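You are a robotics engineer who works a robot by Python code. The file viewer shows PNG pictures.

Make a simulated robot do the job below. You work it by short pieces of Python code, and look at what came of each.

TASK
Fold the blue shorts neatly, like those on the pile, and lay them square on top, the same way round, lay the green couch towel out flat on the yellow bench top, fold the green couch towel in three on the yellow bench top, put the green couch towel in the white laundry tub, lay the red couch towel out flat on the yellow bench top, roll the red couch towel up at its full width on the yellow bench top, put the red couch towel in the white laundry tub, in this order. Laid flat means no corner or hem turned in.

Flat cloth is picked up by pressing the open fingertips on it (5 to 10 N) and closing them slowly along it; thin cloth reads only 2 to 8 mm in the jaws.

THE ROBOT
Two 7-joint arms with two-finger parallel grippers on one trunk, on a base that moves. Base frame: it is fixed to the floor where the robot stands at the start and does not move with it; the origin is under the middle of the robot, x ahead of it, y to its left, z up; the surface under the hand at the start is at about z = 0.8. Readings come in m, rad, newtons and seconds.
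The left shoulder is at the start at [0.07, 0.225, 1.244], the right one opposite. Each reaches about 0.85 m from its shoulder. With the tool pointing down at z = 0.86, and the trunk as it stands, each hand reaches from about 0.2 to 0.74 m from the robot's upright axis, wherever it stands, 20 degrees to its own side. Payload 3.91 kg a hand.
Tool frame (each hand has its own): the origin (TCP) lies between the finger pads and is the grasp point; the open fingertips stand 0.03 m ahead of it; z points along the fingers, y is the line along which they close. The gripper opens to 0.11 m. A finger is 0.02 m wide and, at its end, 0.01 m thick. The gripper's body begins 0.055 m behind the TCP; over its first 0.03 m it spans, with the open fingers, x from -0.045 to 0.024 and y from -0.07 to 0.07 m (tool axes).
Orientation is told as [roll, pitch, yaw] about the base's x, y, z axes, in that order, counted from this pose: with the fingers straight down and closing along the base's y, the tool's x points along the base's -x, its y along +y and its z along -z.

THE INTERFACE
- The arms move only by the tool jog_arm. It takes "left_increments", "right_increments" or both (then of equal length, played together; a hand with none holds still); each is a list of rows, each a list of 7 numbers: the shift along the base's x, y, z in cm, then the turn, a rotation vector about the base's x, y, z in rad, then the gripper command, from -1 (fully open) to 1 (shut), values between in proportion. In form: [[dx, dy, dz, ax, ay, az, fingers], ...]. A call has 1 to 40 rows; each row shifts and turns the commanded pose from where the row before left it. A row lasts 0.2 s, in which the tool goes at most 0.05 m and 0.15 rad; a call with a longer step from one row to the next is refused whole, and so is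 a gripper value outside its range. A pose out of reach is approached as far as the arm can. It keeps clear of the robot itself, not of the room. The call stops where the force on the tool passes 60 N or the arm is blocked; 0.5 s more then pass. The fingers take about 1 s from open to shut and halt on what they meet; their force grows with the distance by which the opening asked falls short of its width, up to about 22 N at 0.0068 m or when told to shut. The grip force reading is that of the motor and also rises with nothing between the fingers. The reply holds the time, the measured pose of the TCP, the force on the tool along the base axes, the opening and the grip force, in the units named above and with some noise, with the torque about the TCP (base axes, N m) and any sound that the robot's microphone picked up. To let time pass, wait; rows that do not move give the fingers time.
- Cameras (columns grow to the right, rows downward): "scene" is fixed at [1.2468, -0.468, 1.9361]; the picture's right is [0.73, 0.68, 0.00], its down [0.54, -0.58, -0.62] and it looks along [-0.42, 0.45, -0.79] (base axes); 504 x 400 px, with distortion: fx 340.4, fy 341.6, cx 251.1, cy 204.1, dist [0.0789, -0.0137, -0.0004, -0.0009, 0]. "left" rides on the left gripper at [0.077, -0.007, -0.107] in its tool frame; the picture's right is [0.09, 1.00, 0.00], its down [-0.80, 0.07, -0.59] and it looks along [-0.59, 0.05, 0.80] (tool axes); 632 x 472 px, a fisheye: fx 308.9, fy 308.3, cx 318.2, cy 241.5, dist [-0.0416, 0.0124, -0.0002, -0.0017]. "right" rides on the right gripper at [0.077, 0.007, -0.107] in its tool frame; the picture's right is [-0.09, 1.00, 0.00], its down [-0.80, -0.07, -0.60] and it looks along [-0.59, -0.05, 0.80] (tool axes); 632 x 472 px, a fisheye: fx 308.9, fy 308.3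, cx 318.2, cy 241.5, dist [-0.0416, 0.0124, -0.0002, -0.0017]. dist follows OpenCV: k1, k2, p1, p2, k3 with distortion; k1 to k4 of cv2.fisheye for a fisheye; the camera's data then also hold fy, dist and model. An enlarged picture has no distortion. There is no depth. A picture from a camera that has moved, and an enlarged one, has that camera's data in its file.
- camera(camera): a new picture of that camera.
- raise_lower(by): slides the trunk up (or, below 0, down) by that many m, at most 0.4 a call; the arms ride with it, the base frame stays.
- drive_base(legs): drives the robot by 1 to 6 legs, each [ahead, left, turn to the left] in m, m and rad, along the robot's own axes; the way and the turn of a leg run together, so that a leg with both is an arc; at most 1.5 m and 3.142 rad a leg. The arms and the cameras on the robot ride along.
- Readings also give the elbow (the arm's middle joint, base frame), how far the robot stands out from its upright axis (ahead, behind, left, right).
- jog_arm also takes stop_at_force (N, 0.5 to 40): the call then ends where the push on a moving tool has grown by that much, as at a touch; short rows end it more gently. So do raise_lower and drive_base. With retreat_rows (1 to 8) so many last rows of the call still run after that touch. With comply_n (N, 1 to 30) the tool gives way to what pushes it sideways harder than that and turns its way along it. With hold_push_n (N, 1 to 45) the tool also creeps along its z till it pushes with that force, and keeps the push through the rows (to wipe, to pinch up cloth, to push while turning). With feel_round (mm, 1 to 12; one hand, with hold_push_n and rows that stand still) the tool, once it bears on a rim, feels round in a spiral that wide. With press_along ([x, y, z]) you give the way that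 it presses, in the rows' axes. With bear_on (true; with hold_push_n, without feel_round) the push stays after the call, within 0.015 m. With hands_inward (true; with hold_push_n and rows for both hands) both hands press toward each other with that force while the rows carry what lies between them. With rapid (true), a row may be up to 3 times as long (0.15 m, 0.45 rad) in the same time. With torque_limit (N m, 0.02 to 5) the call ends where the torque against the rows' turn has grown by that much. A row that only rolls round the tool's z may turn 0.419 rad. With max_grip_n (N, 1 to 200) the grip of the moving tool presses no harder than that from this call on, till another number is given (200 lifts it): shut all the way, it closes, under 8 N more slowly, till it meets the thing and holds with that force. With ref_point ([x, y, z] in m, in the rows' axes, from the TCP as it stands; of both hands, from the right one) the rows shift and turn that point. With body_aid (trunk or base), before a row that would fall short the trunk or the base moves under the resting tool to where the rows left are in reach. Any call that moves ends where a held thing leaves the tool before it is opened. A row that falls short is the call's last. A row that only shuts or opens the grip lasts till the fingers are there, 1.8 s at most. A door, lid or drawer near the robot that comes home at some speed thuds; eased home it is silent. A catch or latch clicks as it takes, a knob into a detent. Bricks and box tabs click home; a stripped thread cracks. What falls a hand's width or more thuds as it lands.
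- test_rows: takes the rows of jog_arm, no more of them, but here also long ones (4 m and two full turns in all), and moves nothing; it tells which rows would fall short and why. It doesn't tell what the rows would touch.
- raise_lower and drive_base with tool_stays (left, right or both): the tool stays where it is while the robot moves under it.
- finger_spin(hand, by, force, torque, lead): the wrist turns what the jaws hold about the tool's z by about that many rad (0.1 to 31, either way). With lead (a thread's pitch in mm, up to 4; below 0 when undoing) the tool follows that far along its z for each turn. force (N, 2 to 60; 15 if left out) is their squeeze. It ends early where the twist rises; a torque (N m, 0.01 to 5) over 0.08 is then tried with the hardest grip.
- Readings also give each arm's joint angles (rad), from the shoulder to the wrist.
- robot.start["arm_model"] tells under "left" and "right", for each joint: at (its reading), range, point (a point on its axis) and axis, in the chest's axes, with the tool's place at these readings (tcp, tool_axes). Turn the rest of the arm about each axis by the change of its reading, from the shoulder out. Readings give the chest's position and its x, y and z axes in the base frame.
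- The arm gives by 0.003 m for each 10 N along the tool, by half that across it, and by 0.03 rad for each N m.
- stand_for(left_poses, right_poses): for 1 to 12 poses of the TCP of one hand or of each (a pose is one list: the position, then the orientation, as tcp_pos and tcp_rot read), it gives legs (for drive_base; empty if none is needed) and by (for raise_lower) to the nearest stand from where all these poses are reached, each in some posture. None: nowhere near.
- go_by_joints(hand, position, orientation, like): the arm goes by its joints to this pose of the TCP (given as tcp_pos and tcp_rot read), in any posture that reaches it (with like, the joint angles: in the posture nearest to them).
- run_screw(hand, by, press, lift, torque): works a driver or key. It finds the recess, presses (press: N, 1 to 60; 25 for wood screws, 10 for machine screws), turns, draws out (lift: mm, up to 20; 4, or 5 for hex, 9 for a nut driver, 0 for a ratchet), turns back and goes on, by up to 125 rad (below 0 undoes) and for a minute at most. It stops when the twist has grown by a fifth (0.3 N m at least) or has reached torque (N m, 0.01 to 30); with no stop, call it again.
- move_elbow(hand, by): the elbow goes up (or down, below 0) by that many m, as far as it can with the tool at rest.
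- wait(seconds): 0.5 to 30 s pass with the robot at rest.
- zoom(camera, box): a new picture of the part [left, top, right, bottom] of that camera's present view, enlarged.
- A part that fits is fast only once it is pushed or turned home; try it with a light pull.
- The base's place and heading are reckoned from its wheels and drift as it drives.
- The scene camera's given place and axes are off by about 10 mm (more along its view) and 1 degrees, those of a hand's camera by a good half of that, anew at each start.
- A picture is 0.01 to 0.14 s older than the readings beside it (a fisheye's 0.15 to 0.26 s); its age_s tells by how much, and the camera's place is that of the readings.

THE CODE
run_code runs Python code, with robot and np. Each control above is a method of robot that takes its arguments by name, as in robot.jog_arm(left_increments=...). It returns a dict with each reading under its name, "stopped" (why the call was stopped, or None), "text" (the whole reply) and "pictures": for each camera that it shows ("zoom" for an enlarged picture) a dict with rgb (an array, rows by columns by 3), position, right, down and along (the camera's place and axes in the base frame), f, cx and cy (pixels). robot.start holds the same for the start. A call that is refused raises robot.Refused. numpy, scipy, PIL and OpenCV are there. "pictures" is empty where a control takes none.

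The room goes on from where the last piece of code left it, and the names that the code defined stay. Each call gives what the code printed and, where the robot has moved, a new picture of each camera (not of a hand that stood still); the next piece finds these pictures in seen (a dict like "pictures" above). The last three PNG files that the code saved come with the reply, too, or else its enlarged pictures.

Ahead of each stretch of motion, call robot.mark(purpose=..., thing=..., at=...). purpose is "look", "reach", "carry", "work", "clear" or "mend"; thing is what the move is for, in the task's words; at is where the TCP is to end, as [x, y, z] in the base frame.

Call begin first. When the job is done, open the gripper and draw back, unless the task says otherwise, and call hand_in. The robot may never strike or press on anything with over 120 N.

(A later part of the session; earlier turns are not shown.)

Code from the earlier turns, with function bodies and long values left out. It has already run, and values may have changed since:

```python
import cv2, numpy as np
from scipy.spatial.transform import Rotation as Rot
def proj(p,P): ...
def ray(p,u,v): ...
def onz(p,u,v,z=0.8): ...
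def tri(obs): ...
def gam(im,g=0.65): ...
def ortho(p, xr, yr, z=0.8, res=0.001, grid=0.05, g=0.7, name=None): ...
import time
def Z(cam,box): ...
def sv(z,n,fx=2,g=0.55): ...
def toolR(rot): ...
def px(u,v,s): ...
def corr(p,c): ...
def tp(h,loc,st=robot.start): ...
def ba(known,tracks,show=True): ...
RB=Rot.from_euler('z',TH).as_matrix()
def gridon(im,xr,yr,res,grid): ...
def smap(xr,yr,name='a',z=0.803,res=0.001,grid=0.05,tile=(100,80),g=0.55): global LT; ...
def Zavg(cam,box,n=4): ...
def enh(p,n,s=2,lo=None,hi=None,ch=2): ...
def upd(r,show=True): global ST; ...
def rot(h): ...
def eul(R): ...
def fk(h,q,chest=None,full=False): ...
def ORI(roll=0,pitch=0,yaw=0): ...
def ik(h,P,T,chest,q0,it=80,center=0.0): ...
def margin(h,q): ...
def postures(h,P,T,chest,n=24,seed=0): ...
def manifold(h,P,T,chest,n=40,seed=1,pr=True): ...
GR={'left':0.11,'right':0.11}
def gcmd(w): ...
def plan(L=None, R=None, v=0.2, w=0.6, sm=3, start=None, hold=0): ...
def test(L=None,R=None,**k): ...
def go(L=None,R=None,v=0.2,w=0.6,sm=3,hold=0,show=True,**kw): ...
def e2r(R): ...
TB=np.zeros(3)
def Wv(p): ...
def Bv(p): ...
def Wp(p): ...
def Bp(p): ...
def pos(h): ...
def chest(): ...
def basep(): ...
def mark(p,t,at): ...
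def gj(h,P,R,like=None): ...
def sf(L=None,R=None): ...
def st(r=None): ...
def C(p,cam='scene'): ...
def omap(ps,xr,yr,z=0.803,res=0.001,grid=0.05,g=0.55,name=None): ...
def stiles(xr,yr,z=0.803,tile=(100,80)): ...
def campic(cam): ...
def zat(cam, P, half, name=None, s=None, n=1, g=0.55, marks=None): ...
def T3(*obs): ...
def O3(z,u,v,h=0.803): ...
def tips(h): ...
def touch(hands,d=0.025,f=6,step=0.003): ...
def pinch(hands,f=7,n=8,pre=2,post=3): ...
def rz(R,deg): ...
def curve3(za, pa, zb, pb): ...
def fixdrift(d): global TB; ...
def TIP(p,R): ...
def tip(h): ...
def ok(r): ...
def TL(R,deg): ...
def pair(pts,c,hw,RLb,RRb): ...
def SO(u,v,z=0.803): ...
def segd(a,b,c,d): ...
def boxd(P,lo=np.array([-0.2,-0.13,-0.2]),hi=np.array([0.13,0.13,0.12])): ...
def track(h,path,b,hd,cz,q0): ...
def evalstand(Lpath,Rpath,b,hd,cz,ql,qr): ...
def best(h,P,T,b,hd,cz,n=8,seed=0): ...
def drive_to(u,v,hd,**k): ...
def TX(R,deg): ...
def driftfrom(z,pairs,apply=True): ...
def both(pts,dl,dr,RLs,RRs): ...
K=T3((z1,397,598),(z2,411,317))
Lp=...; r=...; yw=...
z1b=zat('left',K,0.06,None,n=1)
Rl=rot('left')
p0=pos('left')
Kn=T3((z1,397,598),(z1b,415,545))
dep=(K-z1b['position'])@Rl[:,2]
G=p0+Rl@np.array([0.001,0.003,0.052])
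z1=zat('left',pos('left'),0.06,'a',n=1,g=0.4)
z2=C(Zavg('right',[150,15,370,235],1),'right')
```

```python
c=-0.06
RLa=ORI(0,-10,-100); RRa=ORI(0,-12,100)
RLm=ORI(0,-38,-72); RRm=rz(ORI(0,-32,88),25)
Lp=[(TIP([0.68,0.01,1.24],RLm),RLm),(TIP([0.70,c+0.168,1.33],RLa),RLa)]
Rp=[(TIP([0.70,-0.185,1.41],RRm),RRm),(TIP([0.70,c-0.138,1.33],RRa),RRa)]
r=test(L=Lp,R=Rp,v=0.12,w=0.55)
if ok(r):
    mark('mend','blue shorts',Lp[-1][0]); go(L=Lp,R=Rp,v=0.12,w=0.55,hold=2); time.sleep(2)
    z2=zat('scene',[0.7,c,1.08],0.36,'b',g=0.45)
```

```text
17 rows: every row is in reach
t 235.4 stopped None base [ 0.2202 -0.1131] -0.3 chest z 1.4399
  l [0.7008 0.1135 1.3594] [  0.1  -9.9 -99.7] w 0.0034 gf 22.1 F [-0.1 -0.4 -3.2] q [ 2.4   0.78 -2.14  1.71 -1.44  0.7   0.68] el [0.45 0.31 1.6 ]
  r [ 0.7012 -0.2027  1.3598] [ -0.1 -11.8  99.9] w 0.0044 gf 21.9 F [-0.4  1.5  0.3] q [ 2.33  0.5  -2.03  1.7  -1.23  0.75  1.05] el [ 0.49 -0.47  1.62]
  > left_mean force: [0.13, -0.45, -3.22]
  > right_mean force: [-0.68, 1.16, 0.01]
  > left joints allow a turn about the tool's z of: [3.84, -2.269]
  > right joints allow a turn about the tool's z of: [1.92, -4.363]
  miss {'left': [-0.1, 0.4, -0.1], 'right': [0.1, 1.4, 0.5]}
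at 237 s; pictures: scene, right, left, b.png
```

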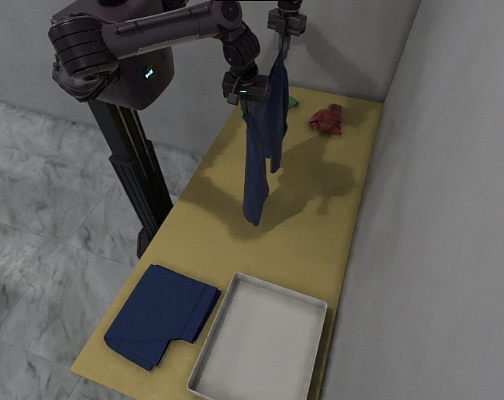

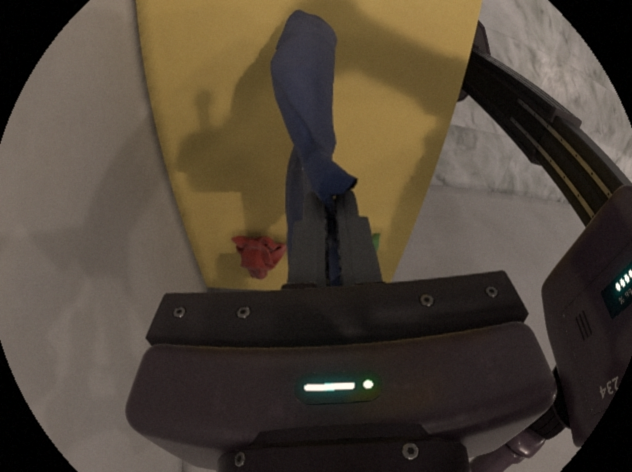

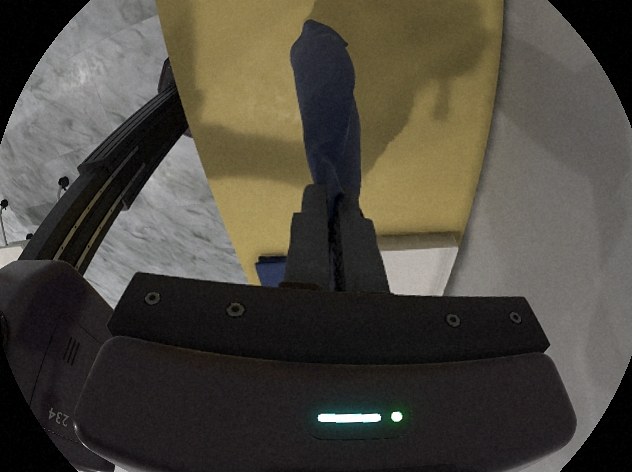

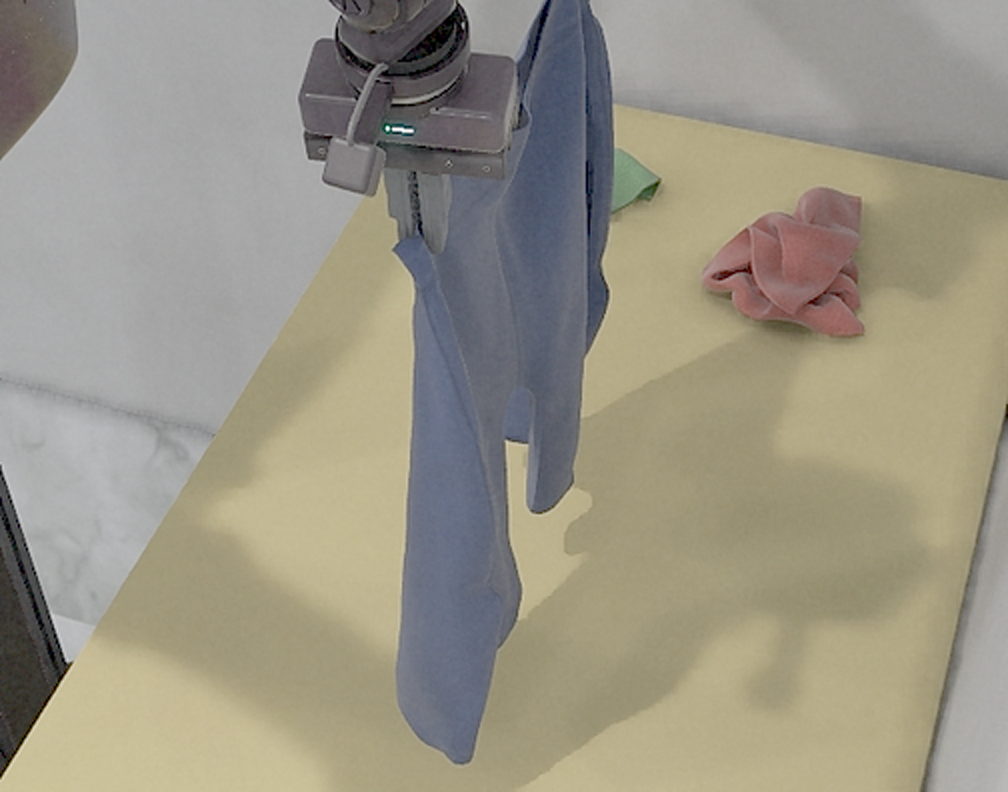

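```python
RLb=ORI(0,-10,-97);RRb=ORI(0,-12,97); cc=c+0.015
Lp,Rp=pair([(0.98,1.33,45),(0.98,1.275,45),(0.85,1.19,45),(0.66,1.02,40),(0.50,0.87,34),(0.45,0.83,32)],cc,0.160,RLb,RRb)
v=[0.14,0.1,0.16,0.18,0.16,0.12]
r=test(L=Lp,R=Rp,v=v)
if ok(r):
    mark('mend','blue shorts',Lp[-1][0]); go(L=Lp,R=Rp,v=v)
    smap((0.33,1.0),(-0.44,0.30),'a',res=0.0007,tile=(110,87),g=0.45);
```

```text
36 rows: every row is in reach
t 245.2 stopped None base [ 0.2202 -0.1131] -0.3 chest z 1.4403
  l [0.4344 0.1188 0.8556] [  32.    -4.8 -101.2] w 0.0034 gf 21.6 F [ 2.2 -3.3 -0.4] q [ 0.5   1.04 -2.17  1.82  0.73 -0.56 -0.32] el [0.36 0.36 1.29]
  r [ 0.434  -0.2116  0.8559] [-31.9  -6.5 102.9] w 0.0044 gf 22.1 F [0.1 2.7 0. ] q [ 0.5   0.71 -2.16  1.79  0.76 -0.82 -0.36] el [ 0.39 -0.52  1.22]
  > left joints allow a turn about the tool's z of: [2.793, -3.491]
  > right joints allow a turn about the tool's z of: [4.712, -2.967]
  miss {'left': [-0.4, -1.3, 0.2], 'right': [-1.0, -0.4, 0.6]}
at 245 s; pictures: scene, right, left, a.png
```

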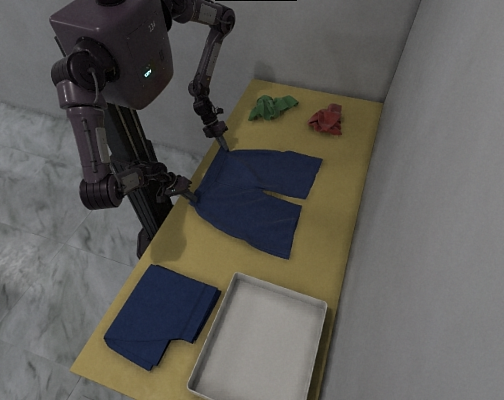

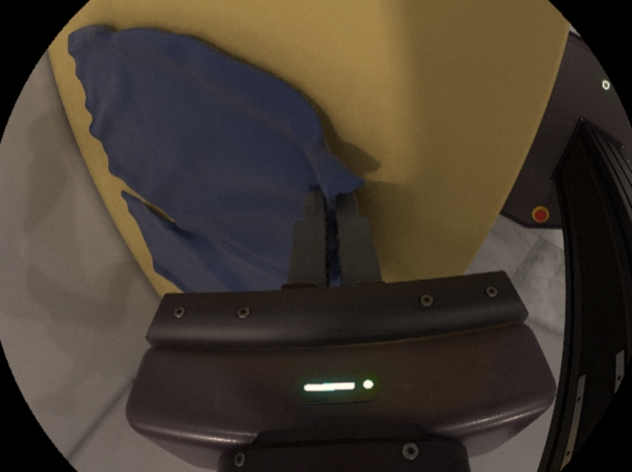

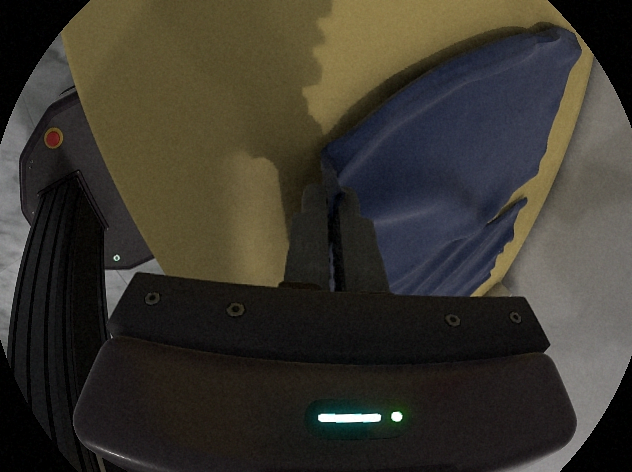

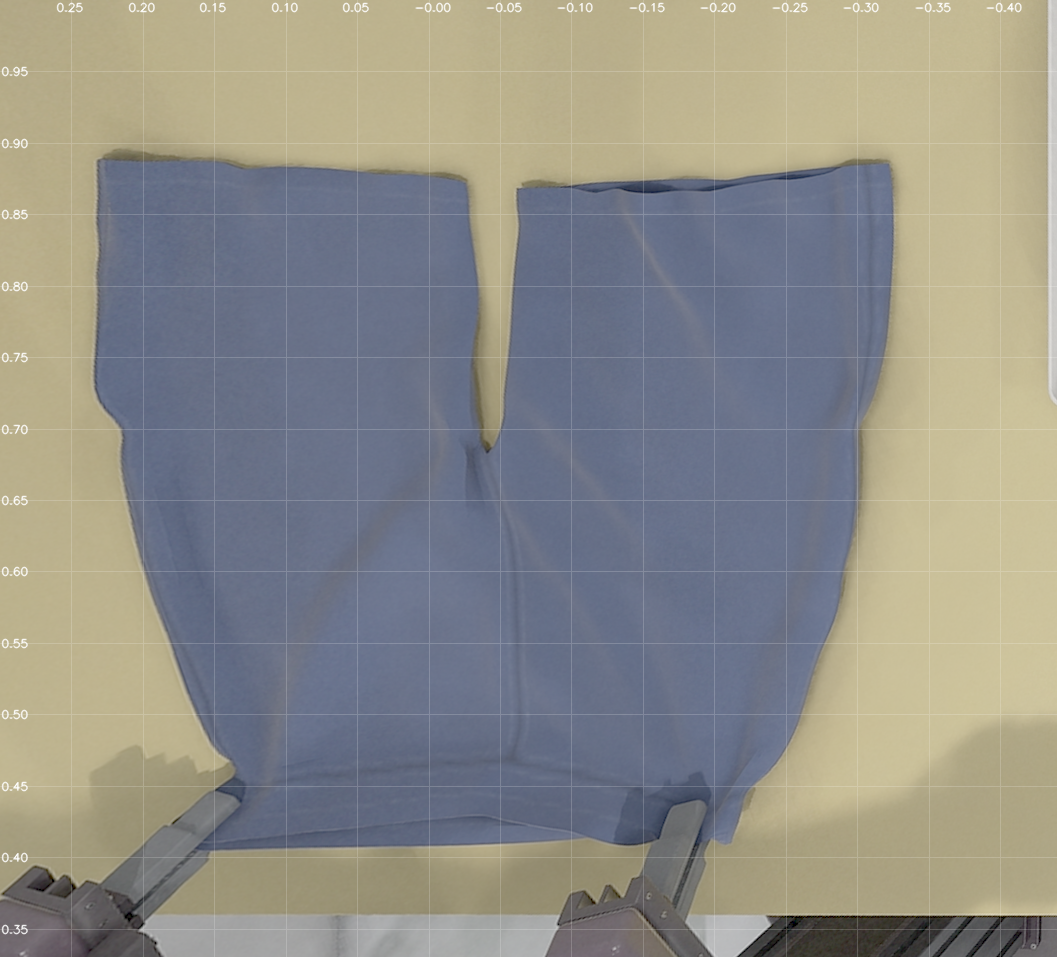

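```python
def asnow(P,T,bf,hdf,dz=0):
    b,h0=basep(); Rz=Rot.from_euler('z',h0-np.radians(hdf)).as_matrix()
    return Rz@(np.array(P,float)-[bf[0],bf[1],0])+[b[0],b[1],-dz], Rz@T
a=rot('left');b_=rot('right'); tl=tip('left')+[0.003,-0.003,-0.011]; tr=tip('right')+[0.003,0.0,-0.011]
bf=(0.20,0.225); hdf=-38; dz=-0.185
RLh=TL(ORI(0,0,-180),12); RRw=ORI(0,0,180)
PL,TLn=asnow([0.86,0.215,0.94],RLh,bf,hdf,dz); PR,TRn=asnow([0.44,0.105,0.945],RRw,bf,hdf,dz)
Lp=[(TIP(tl,a),a),(None,None,0.026),(TIP(tl+[-0.04,0,0.018],a),),(TIP(tl+[-0.03,0.01,0.10],a),),(PL,TLn,0.044)]
Rp=[(TIP(tr,b_),b_),(None,None,0.026),(TIP(tr+[-0.04,0,0.018],b_),),(TIP(tr+[-0.03,0.0,0.10],b_),),(PR,TRn,0.044)]
v=[0.06,0.1,0.06,0.14,0.22]
r=test(L=Lp,R=Rp,v=v,w=0.7)
if ok(r):
    mark('mend','blue shorts',[0.865,0.215,0.835]); go(L=Lp,R=Rp,v=v,w=0.7)
```

```text
26 rows: right hand would fall short: row 22, 23, 24, 25, 26 (row 22: the arm would meet the robot's body; short by 0.014 m and 0.122 rad; another posture of the arm reaches the last pose; with body_aid the robot looks for a place from which the rows are in reach)
at 245 s; pictures: scene
```

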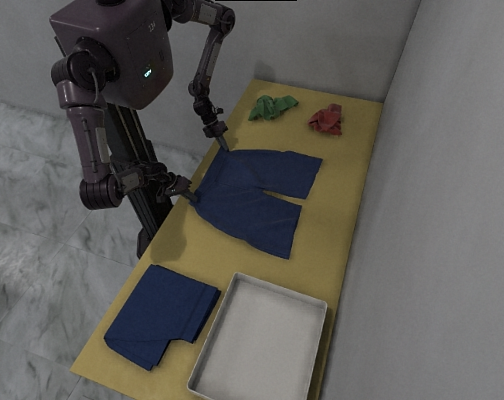

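```python
bf=(0.185,0.235)
PL,TLn=asnow([0.86,0.215,0.94],RLh,bf,hdf,dz); PR,TRn=asnow([0.45,0.095,0.945],RRw,bf,hdf,dz); print(PL,PR)
Lp=Lp[:4]+[([0.62,0.22,1.08],ORI(10,0,-125),0.044),(PL,TLn,0.044)]
for via in ([0.52,-0.22,1.08],[0.58,-0.25,1.10],[0.56,-0.30,1.13]):
    Rp=Rp[:4]+[(via,ORI(0,0,165),0.044),(PR,TRn,0.044)]
    v=[0.06,0.1,0.06,0.14,0.22,0.2]
    r=test(L=Lp,R=Rp,v=v,w=0.7)
    if ok(r): break
if ok(r):
    mark('mend','blue shorts',[0.865,0.215,0.835]); go(L=Lp,R=Rp,v=v,w=0.7,show=False)
    drive_to(*bf,hdf); upd(robot.raise_lower(by=dz))
    smap((0.33,1.0),(-0.44,0.30),'a',res=0.0007,tile=(110,87),g=0.45);
    z1=zat('left',[0.87,0.21,0.81],0.08,'b',g=0.42); z2=zat('right',[0.44,0.12,0.81],0.08,'c',g=0.42)
```

```text
[0.7667 0.2836 1.125 ] [ 0.5155 -0.0619  1.13  ]
27 rows: every row is in reach
t 253.6 stopped None base [0.1831 0.2392] -37.6 chest z 1.4386
  l [0.8598 0.2215 1.1238] [   0.1   11.6 -179.9] w 0.0432 gf 0.0 F [ 1.1  0.9 -1.7] q [ 1.44  1.03 -1.55  1.44 -1.37 -0.23 -0.53] el [0.66 0.47 1.42]
  r [0.45   0.0976 1.1295] [   0.    -0.1 -179.7] w 0.0432 gf 0.0 F [0.6 1.7 1.2] q [ 1.81  0.01 -1.9   2.   -1.18  0.08 -0.27] el [ 0.34 -0.15  1.5 ]
t 256.4 stopped None base [0.1817 0.2337] -37.6 chest z 1.2556
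  l [0.8584 0.2206 0.9402] [   0.1   11.7 -179.8] w 0.0432 gf 0.1 F [ 0.1 -0.  -1.3] q [ 1.43  1.04 -1.54  1.44 -1.36 -0.24 -0.54] el [0.66 0.47 1.23]
  r [0.4485 0.096  0.9454] [   0.     0.  -179.7] w 0.0432 gf 0.0 F [ 0.2  1.5 -1.5] q [ 1.8   0.   -1.9   1.99 -1.18  0.08 -0.26] el [ 0.34 -0.15  1.32]
at 256 s; pictures: scene, right, left, a.png, b.png, c.png
```

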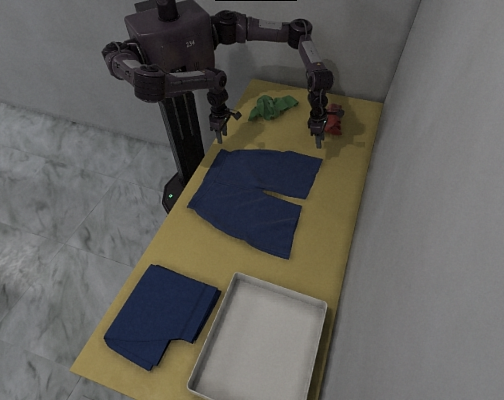

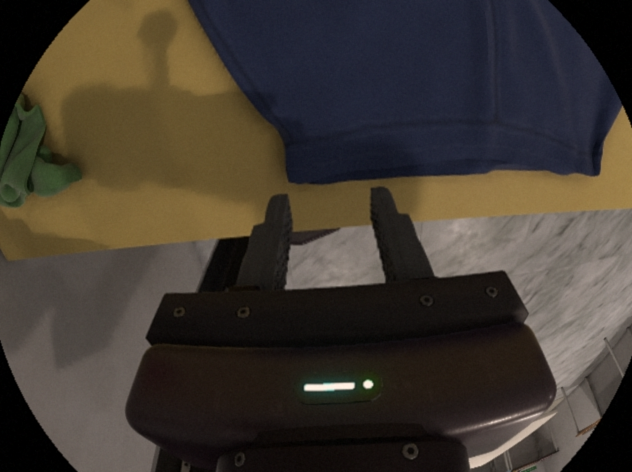

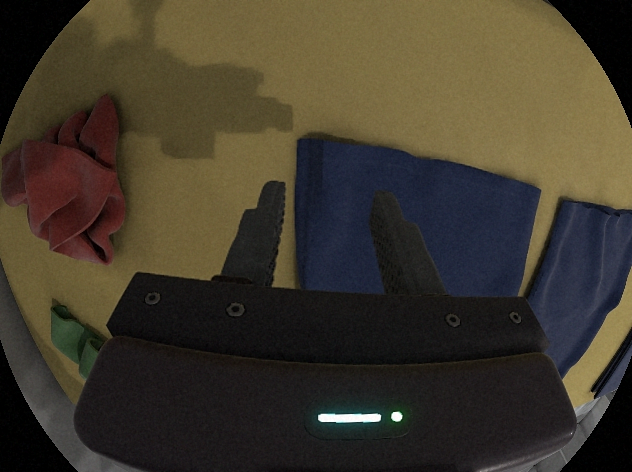

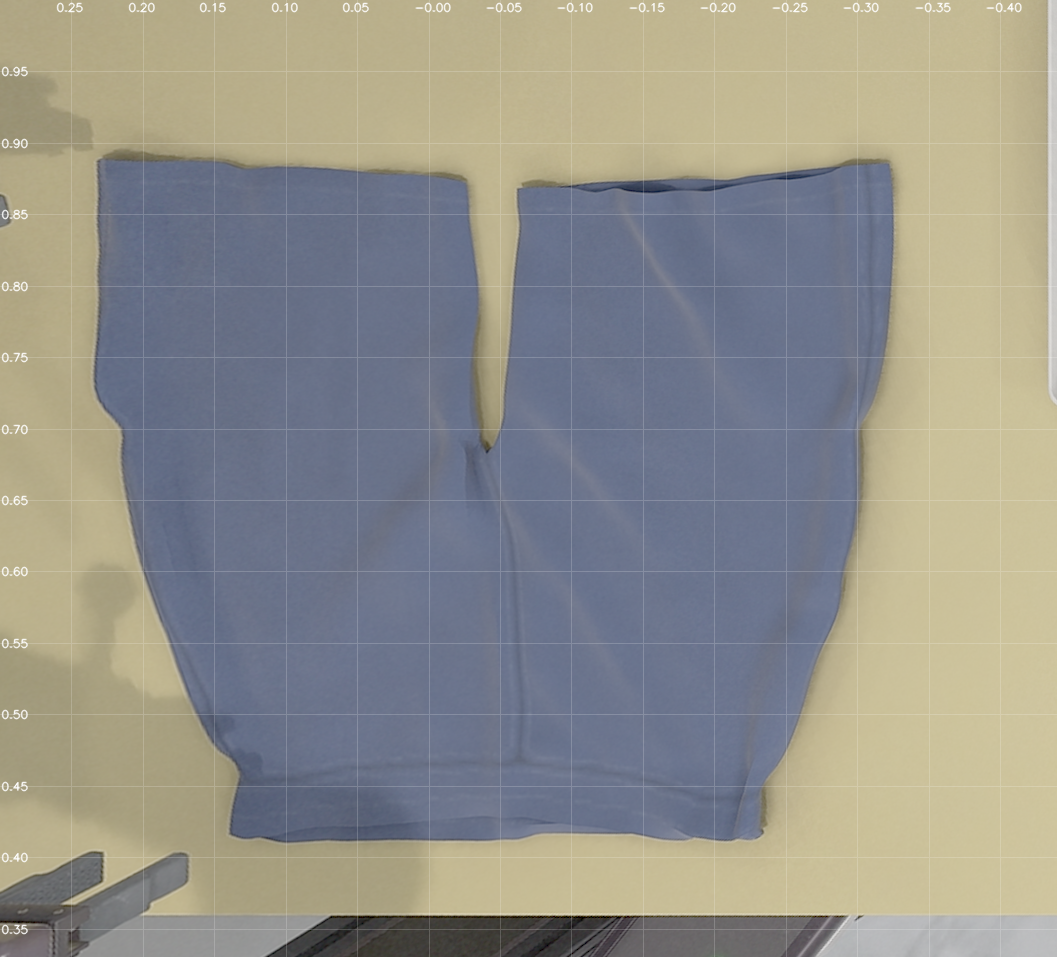

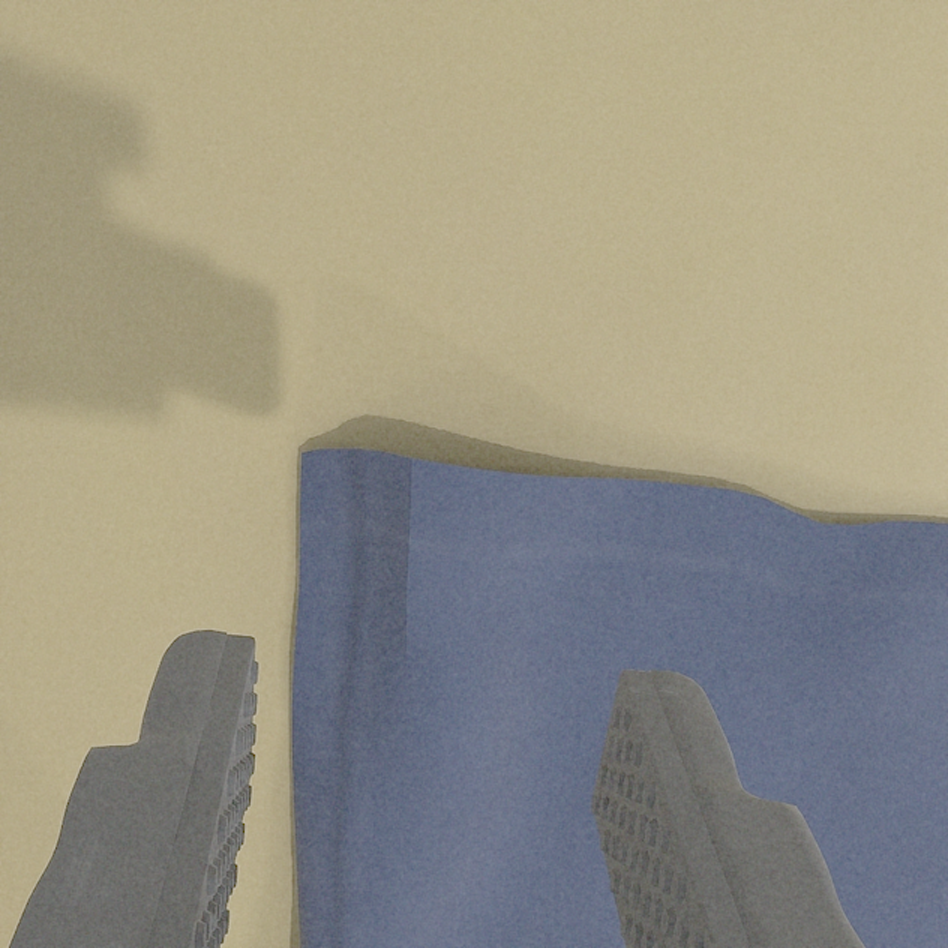

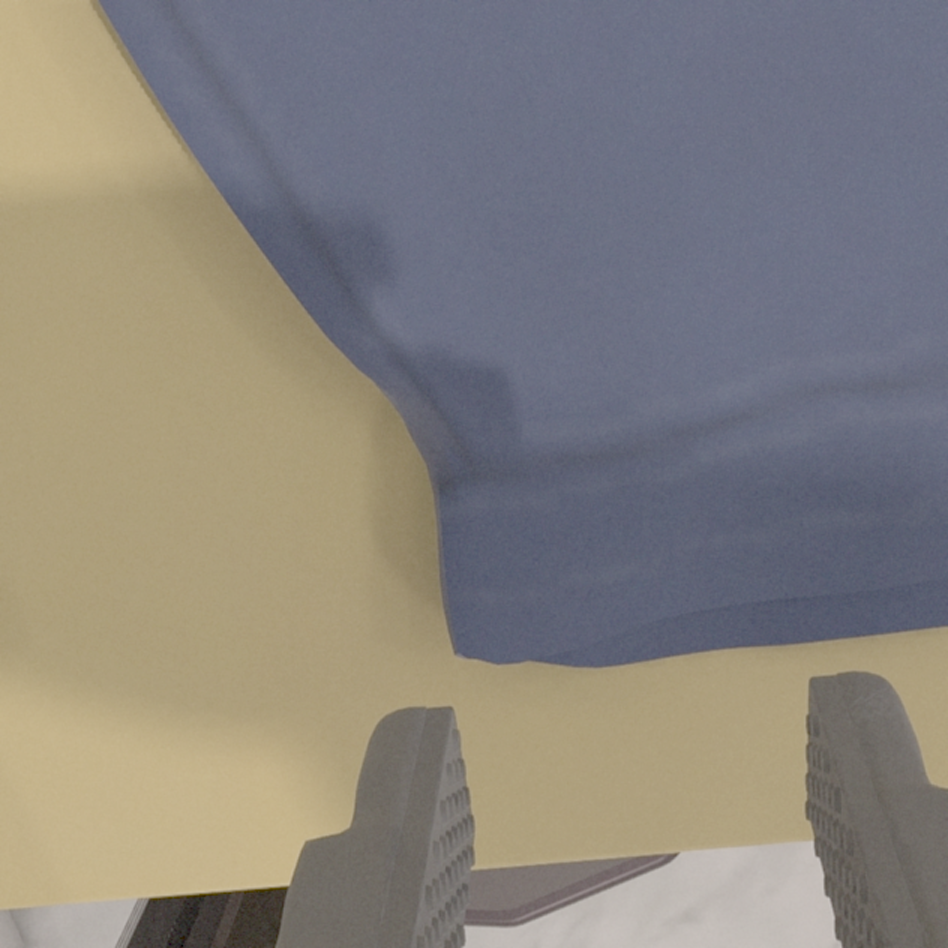

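```python
A=O3(z1,302,452,0.804); print(A,O3(z1,292,680,0.804))
print(O3(z2,455,655,0.812),O3(z2,438,490,0.812),O3(z2,100,0,0.805)); T3((z2,455,655),SO(0.416,0.139));
z3=zat('scene',tip('right'),0.12,'a',g=0.45,marks=tips('right')); z4=zat('scene',tip('left'),0.12,'b',g=0.45,marks=tips('left'))
```

```text
[0.8839 0.2413 0.804 ] [0.8381 0.2405 0.804 ]
[0.418  0.1313 0.812 ] [0.4521 0.1294 0.812 ] [0.5327 0.1717 0.805 ]
[0.4191 0.1313 0.8117] miss mm [1.1 1.1]
at 256 s; pictures: a.png, b.png
```

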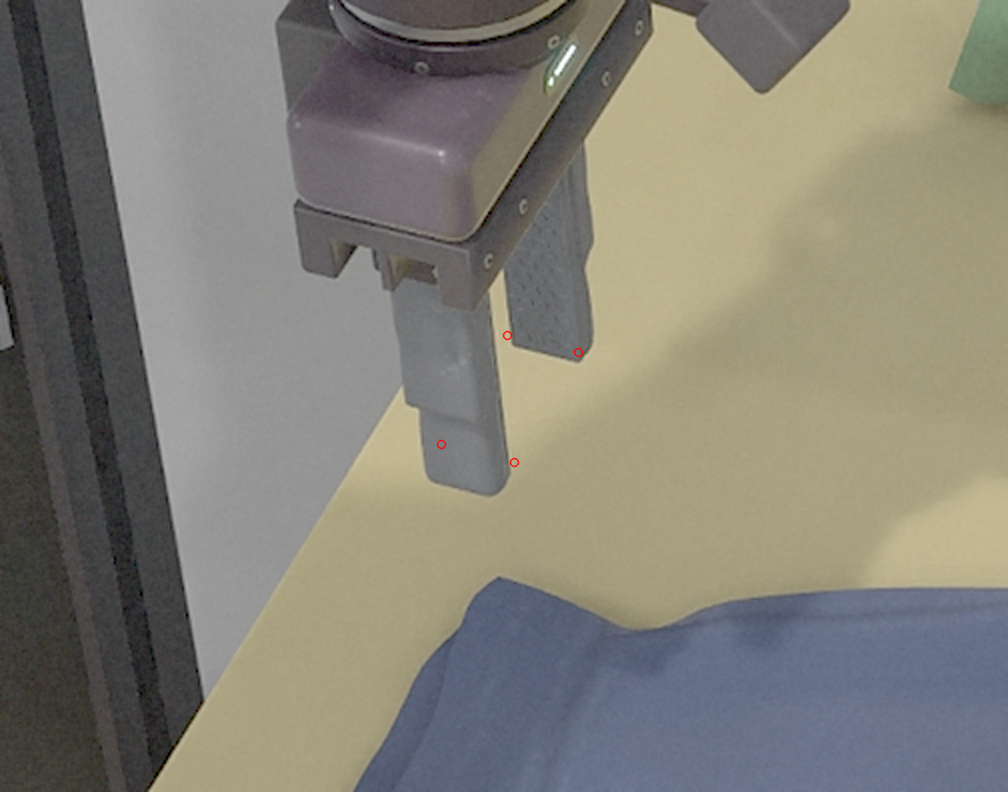

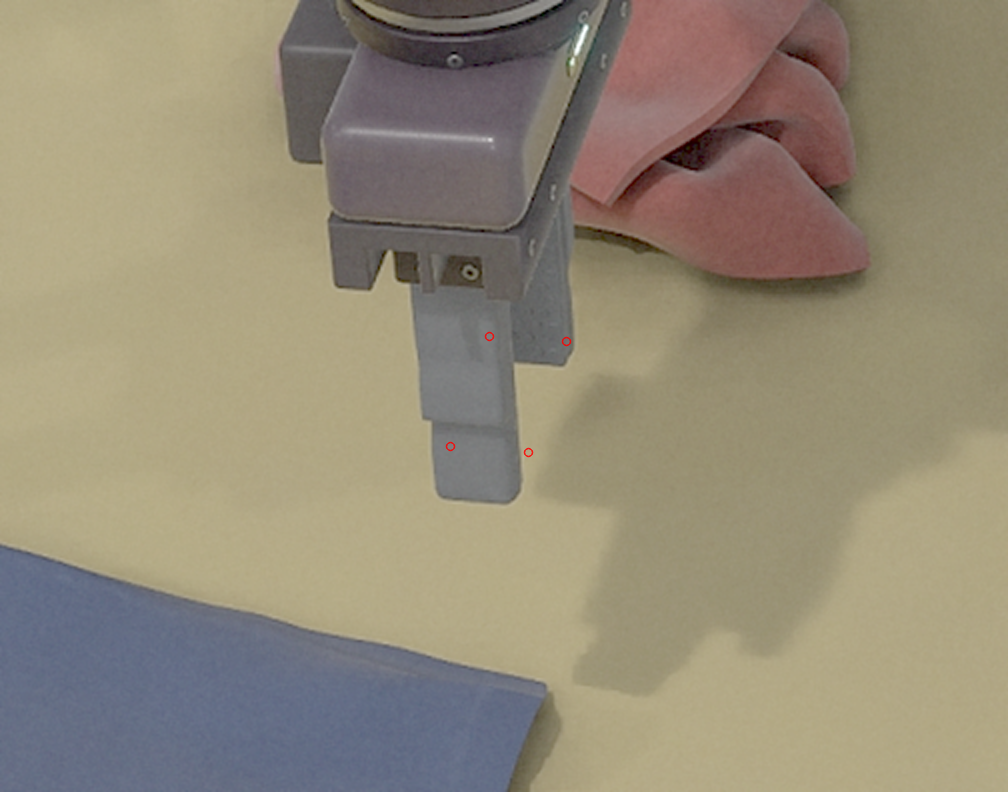

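```python
def fixrigid(A,B,wrot=1.0):
    # A reckoned bench xy, B true bench xy
    global RB,TB
    A=np.array(A)[:,:2];B=np.array(B)[:,:2]; a=A-A.mean(0); b=B-B.mean(0)
    th=wrot*np.arctan2((a[:,0]*b[:,1]-a[:,1]*b[:,0]).sum(),(a*b).sum())
    Q=Rot.from_euler('z',th).as_matrix(); t=np.r_[B.mean(0),0]-Q@np.r_[A.mean(0),0]
    RBn=RB@Q.T; TB=TB-RBn@t; RB=RBn; print('turn deg',np.degrees(th),'shift',B.mean(0)-A.mean(0)); return Q,t
def drift2(items,wrot=1.0):
    tp_=tips('right')+tips('left'); A=[];B=[]
    for z,pred,act in items:
        i=np.argmin([np.linalg.norm((proj(z,t)+.5)*z['s']-.5-pred) for t in tp_]); A.append(tp_[i]); B.append(O3(z,*act,tp_[i][2]))
    print(np.array(B)-np.array(A)); return fixrigid(A,B,wrot)
Q,t_=drift2([(z3,(578,352),(579,361)),(z3,(507,335),(513,346)),(z4,(566,341),(565,365)),(z4,(566,341),(565,365))])
A=Q@A+t_; Wc=Q@np.array([0.418,0.1305,0.812])+t_; print(A,Wc)
gl=TIP([A[0]-0.018,A[1]-0.010,0.809],RLh); gr=TIP([Wc[0]+0.018,Wc[1]-0.010,0.809],RRw)
Lp=[(gl+[0,0.002,0.035],RLh,0.036),(gl,)]; Rp=[(gr+[0,0.002,0.035],RRw,0.038),(gr,)]
r=test(L=Lp,R=Rp)
if ok(r):
    mark('reach','blue shorts',gl); go(L=Lp,R=Rp,v=[0.12,0.06],show=False)
    pinch(['left','right'],pre=4,n=6)
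    z1=zat('left',tip('left'),0.06,'a',g=0.4); z2=zat('right',tip('right'),0.06,'b',g=0.4)
```

```text
[[ 0.0014 -0.0029  0.    ]
 [ 0.0031 -0.0032  0.    ]
 [ 0.0017 -0.0088 -0.    ]
 [ 0.0017 -0.0088 -0.    ]]
turn deg -0.6948949143220814 shift [ 0.002  -0.0059]
[0.8866 0.2327 0.804 ] [0.4194 0.1275 0.812 ]
5 rows: every row is in reach
t 263.8 stopped stopped in row 9 (left hand): the held thing left the tool; the commanded pose is now the measured one base [0.1843 0.2336] -38.3 chest z 1.2554
  l [0.8654 0.2201 0.8347] [   0.    12.  -179.7] w 0.006 gf 2.0 F [0.7 0.2 2.4] q [ 1.24  0.97 -1.6   1.29 -1.1  -0.27 -0.62] el [0.66 0.45 1.19]
  r [0.4398 0.1174 0.8338] [   0.2    0.2 -179.6] w 0.0057 gf 3.7 F [0.2 0.  1.9] q [ 1.57 -0.15 -2.11  1.82 -1.04 -0.14 -0.32] el [ 0.37 -0.12  1.24]
  > left_mean force: [0.92, -1.02, 6.12]
  > right_mean force: [1.27, -1.0, 6.01]
  > left joints allow a turn about the tool's z of: [2.618, -3.84]
  > right joints allow a turn about the tool's z of: [3.491, -1.745]
  > stopped in row 9 (left hand): the held thing left the tool; the commanded pose is now the measured one
at 264 s; pictures: scene, right, left, a.png, b.png
```

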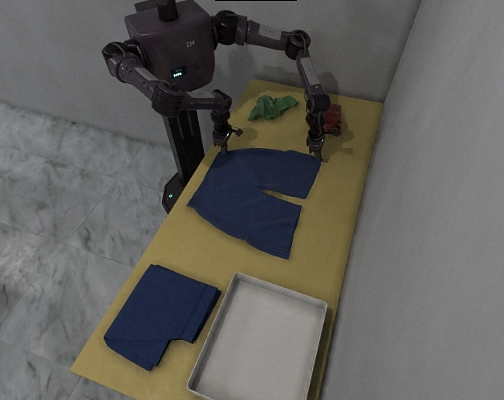

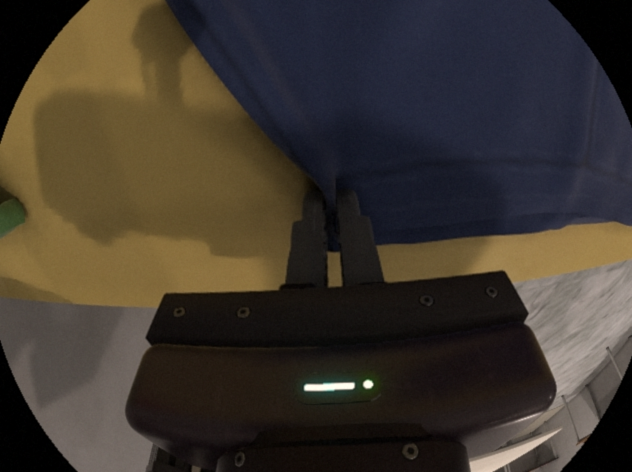

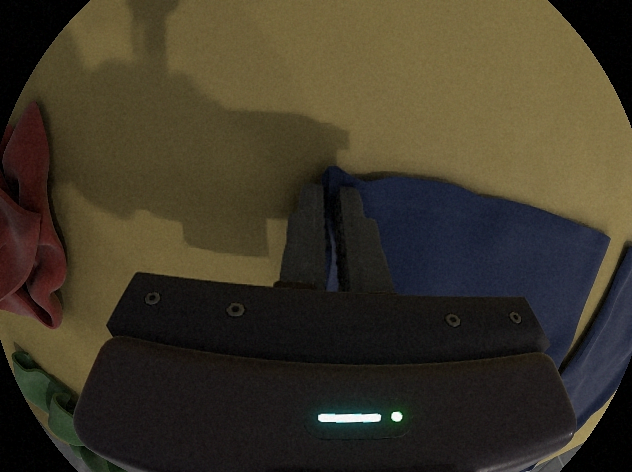

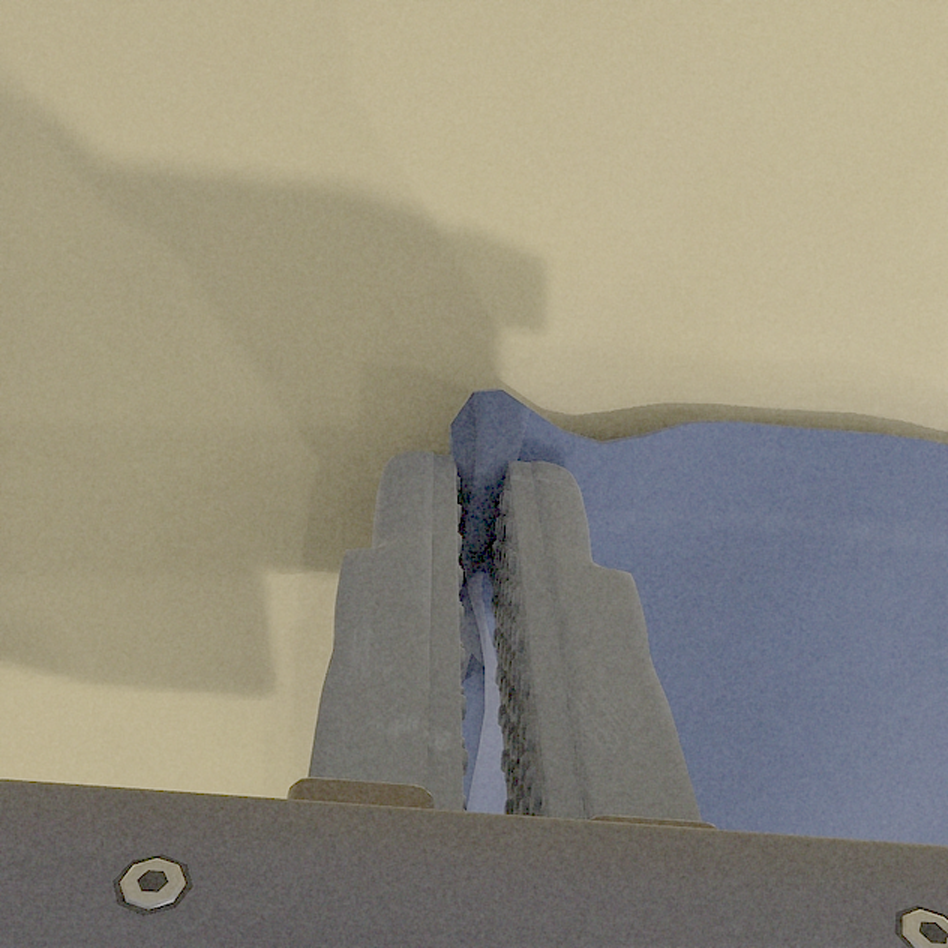

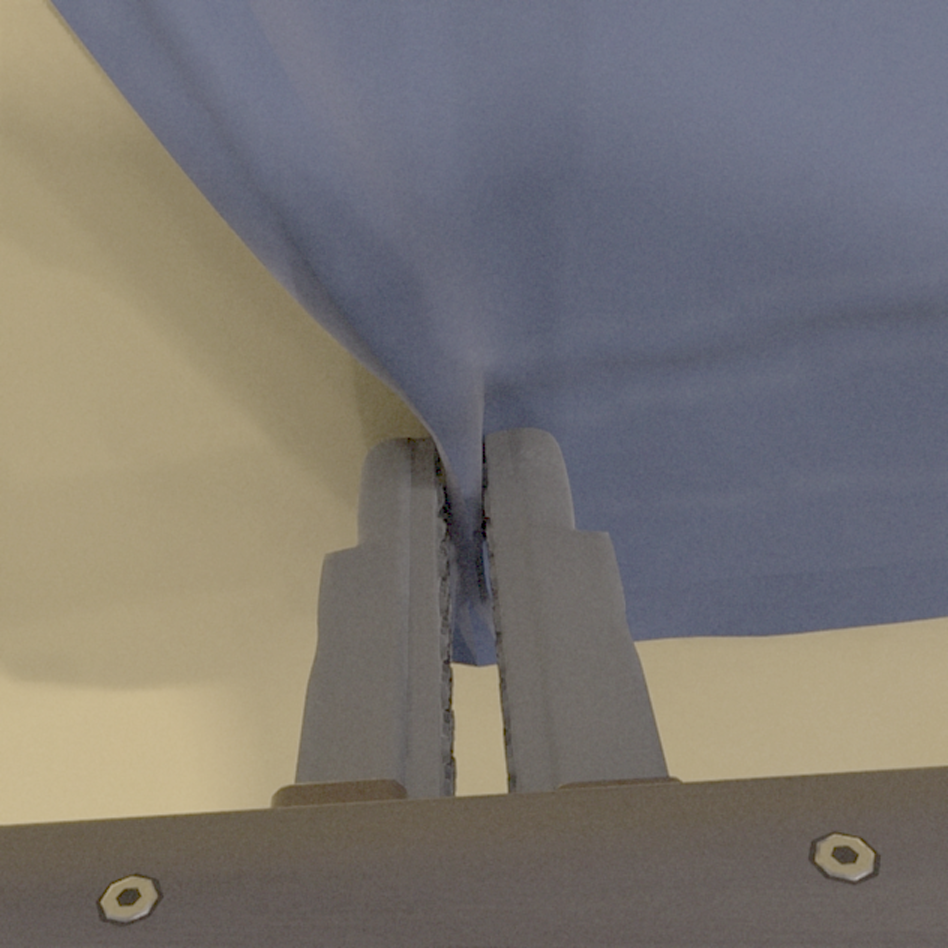

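```python
GR['left']=GR['right']=0.0
upd(robot.jog_arm(left_increments=[[0,0,0,0,0,0,1.0]]*2,right_increments=[[0,0,0,0,0,0,1.0]]*2),show=False)
RLf=TL(ORI(0,0,-180),20)
Lp=[(TIP([0.869,0.195,0.89],RLh),RLh),(TIP([0.868,0.12,0.98],RLf),RLf),(TIP([0.866,0.04,1.022],RLf),),(TIP([0.866,-0.02,1.028],RLf),)]
Rp=[(TIP([0.439,0.10,0.85],RRw),),(TIP([0.438,0.06,0.895],RRw),),(TIP([0.437,0.015,0.922],RRw),),(TIP([0.437,-0.022,0.928],RRw),)]
r=test(L=Lp,R=Rp,v=0.13)
if ok(r):
    mark('work','blue shorts',TIP([0.868,-0.295,0.825],RLh)); go(L=Lp,R=Rp,v=0.13)
    z1=zat('scene',[0.65,-0.05,0.88],0.36,'a',g=0.45)
```

```text
16 rows: every row is in reach
t 268.9 stopped None base [0.1843 0.2336] -38.3 chest z 1.255
  l [ 0.8559 -0.0201  1.0548] [ -0.2  20.1 180. ] w 0.0039 gf 21.8 F [ 0.   0.3 -3.1] q [ 1.88  0.25 -2.1   0.93 -1.3   0.16 -0.23] el [0.64 0.24 1.34]
  r [ 0.4367 -0.0222  0.9568] [   0.2    0.2 -179.6] w 0.0042 gf 22.4 F [ 1.8  0.6 -1.6] q [ 1.89  0.35 -2.    2.09 -1.15  0.1  -0.55] el [ 0.26 -0.22  1.34]
  > left joints allow a turn about the tool's z of: [2.967, -3.316]
  > right joints allow a turn about the tool's z of: [3.491, -2.618]
  miss {'left': [0.1, -0.1, -1.4], 'right': [-0.3, -0.2, -1.2]}
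at 269 s; pictures: scene, right, left, a.png
```

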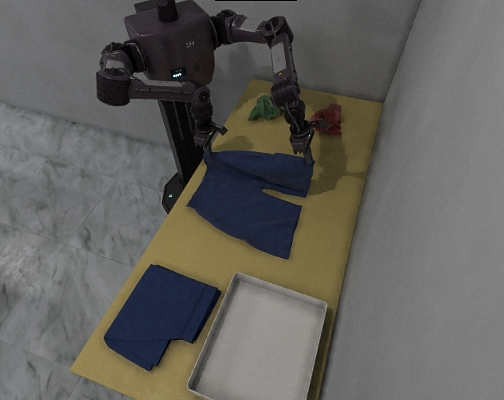

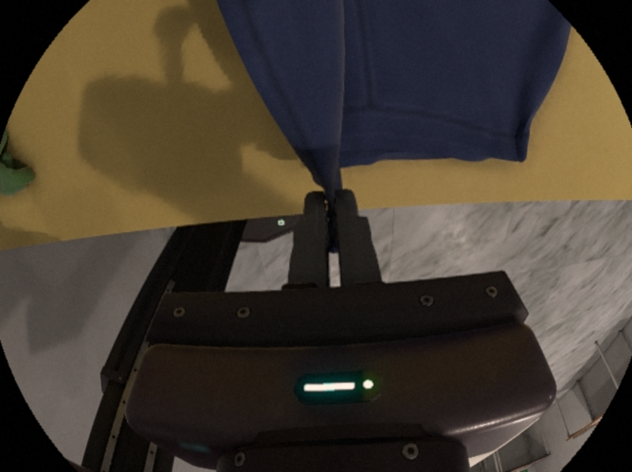

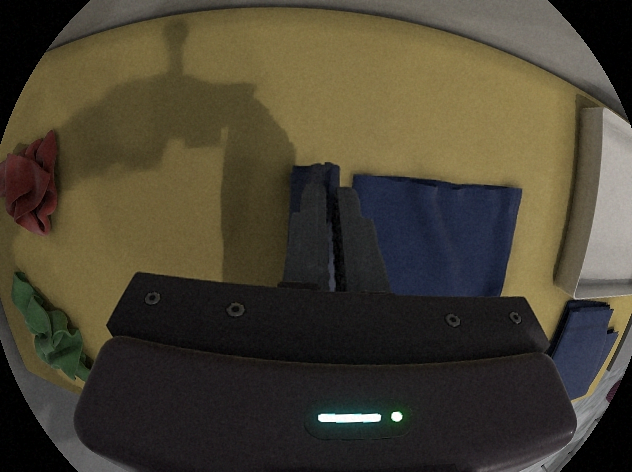

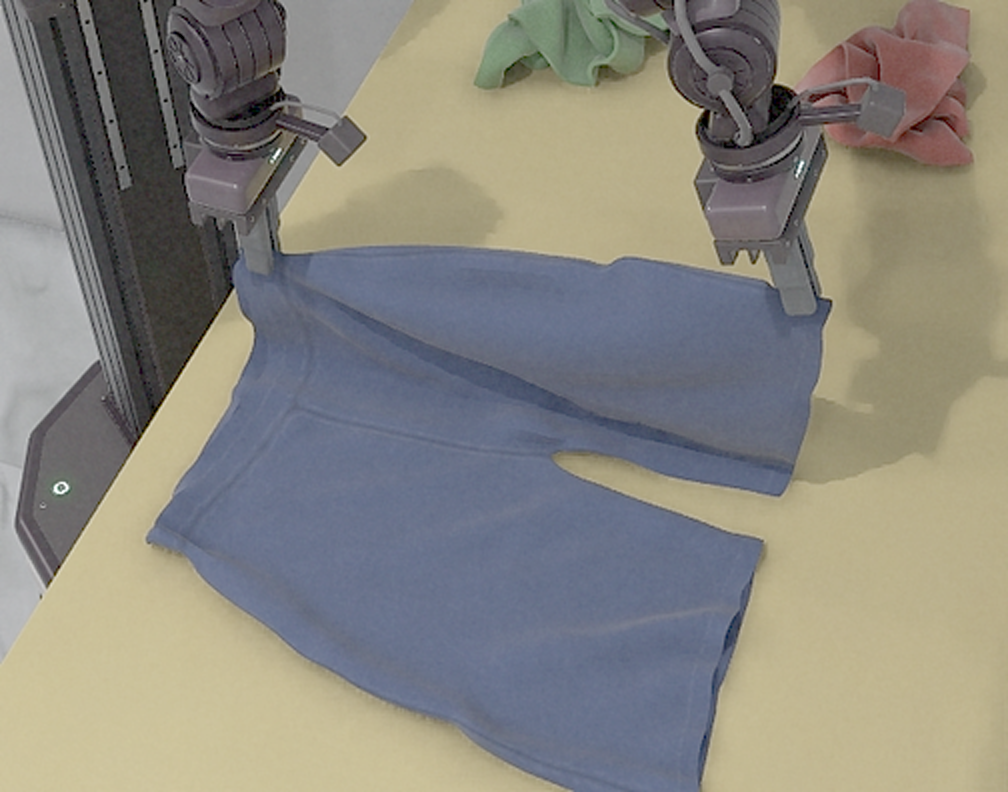

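```python
drive_to(0.225,0.045,-38.3,tool_stays='both')
b,hd=basep(); drive_to(b[0],b[1]-0.06,np.degrees(hd))
RLe=TL(ORI(0,0,-180),22)
Lp=[(TIP([0.866,-0.12,1.028],RLe),RLe),(TIP([0.868,-0.20,0.975],RLe),RLe),(TIP([0.869,-0.265,0.90],RLe),RLe),(TIP([0.869,-0.293,0.845],RLe),)]
Rp=[(TIP([0.437,-0.10,0.917],TX(RRw,5)),TX(RRw,5)),(TIP([0.436,-0.145,0.89],TX(RRw,14)),TX(RRw,14)),(TIP([0.436,-0.18,0.858],TX(RRw,24)),TX(RRw,24)),(TIP([0.436,-0.196,0.835],TX(RRw,32)),TX(RRw,32))]
r=test(L=Lp+[(TIP([0.868,-0.30,0.822],RLe),)],R=Rp+[(None,)],v=0.13)
if ok(r):
    go(L=Lp,R=Rp,v=0.13)
    smap((0.36,0.95),(-0.42,0.08),'a',z=0.81,res=0.0006,tile=(110,87),g=0.45);
```

```text
t 273.6 stopped None base [0.2216 0.0436] -38.5 chest z 1.2552
  l [ 0.8562 -0.0236  1.0543] [ -0.1  20.1 180. ] w 0.0039 gf 22.2 F [ 0.4 -0.5 -1.9] q [ 2.11  0.93 -2.12  1.76 -1.37 -0.07 -0.13] el [0.69 0.25 1.34]
  r [ 0.4371 -0.0266  0.9571] [   0.3    0.1 -179.7] w 0.0042 gf 21.7 F [1.6 1.9 0.3] q [ 1.8  -0.19 -1.79  2.1  -1.24  0.06  0.02] el [ 0.41 -0.29  1.32]
t 275.3 stopped None base [ 0.2234 -0.0183] -38.3 chest z 1.2551
  l [ 0.8573 -0.087   1.0542] [ -0.3  20.1 179.9] w 0.0039 gf 22.1 F [-0.1 -1.4 -1.7] q [ 2.11  0.93 -2.12  1.76 -1.37 -0.07 -0.13] el [0.7  0.19 1.34]
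  r [ 0.4383 -0.0895  0.957 ] [   0.1    0.1 -179.7] w 0.0042 gf 21.4 F [ 0.7  0.9 -0.5] q [ 1.8  -0.19 -1.79  2.1  -1.24  0.06  0.02] el [ 0.41 -0.36  1.32]
15 rows: every row is in reach
t 278.6 stopped None base [ 0.2234 -0.0179] -38.3 chest z 1.2547
  l [ 0.8566 -0.2921  0.8721] [   0.    22.1 -179.9] w 0.0039 gf 22.0 F [0.7 0.6 0.8] q [ 1.56  0.17 -2.14  0.91 -1.06 -0.06 -0.07] el [ 0.68 -0.04  1.24]
  r [ 0.435  -0.2112  0.8604] [ -31.9    0.1 -179.8] w 0.0042 gf 21.9 F [ 1.4  0.8 -1.1] q [ 1.52  0.59 -2.13  2.03 -0.7   0.14 -0.89] el [ 0.25 -0.52  1.23]
  > left joints allow a turn about the tool's z of: [3.142, -6.283]
  > right joints allow a turn about the tool's z of: [4.014, -2.269]
  miss {'left': [-1.1, 0.9, -0.7], 'right': [-1.0, 0.7, -0.0]}
at 279 s; pictures: scene, right, left, a.png
```

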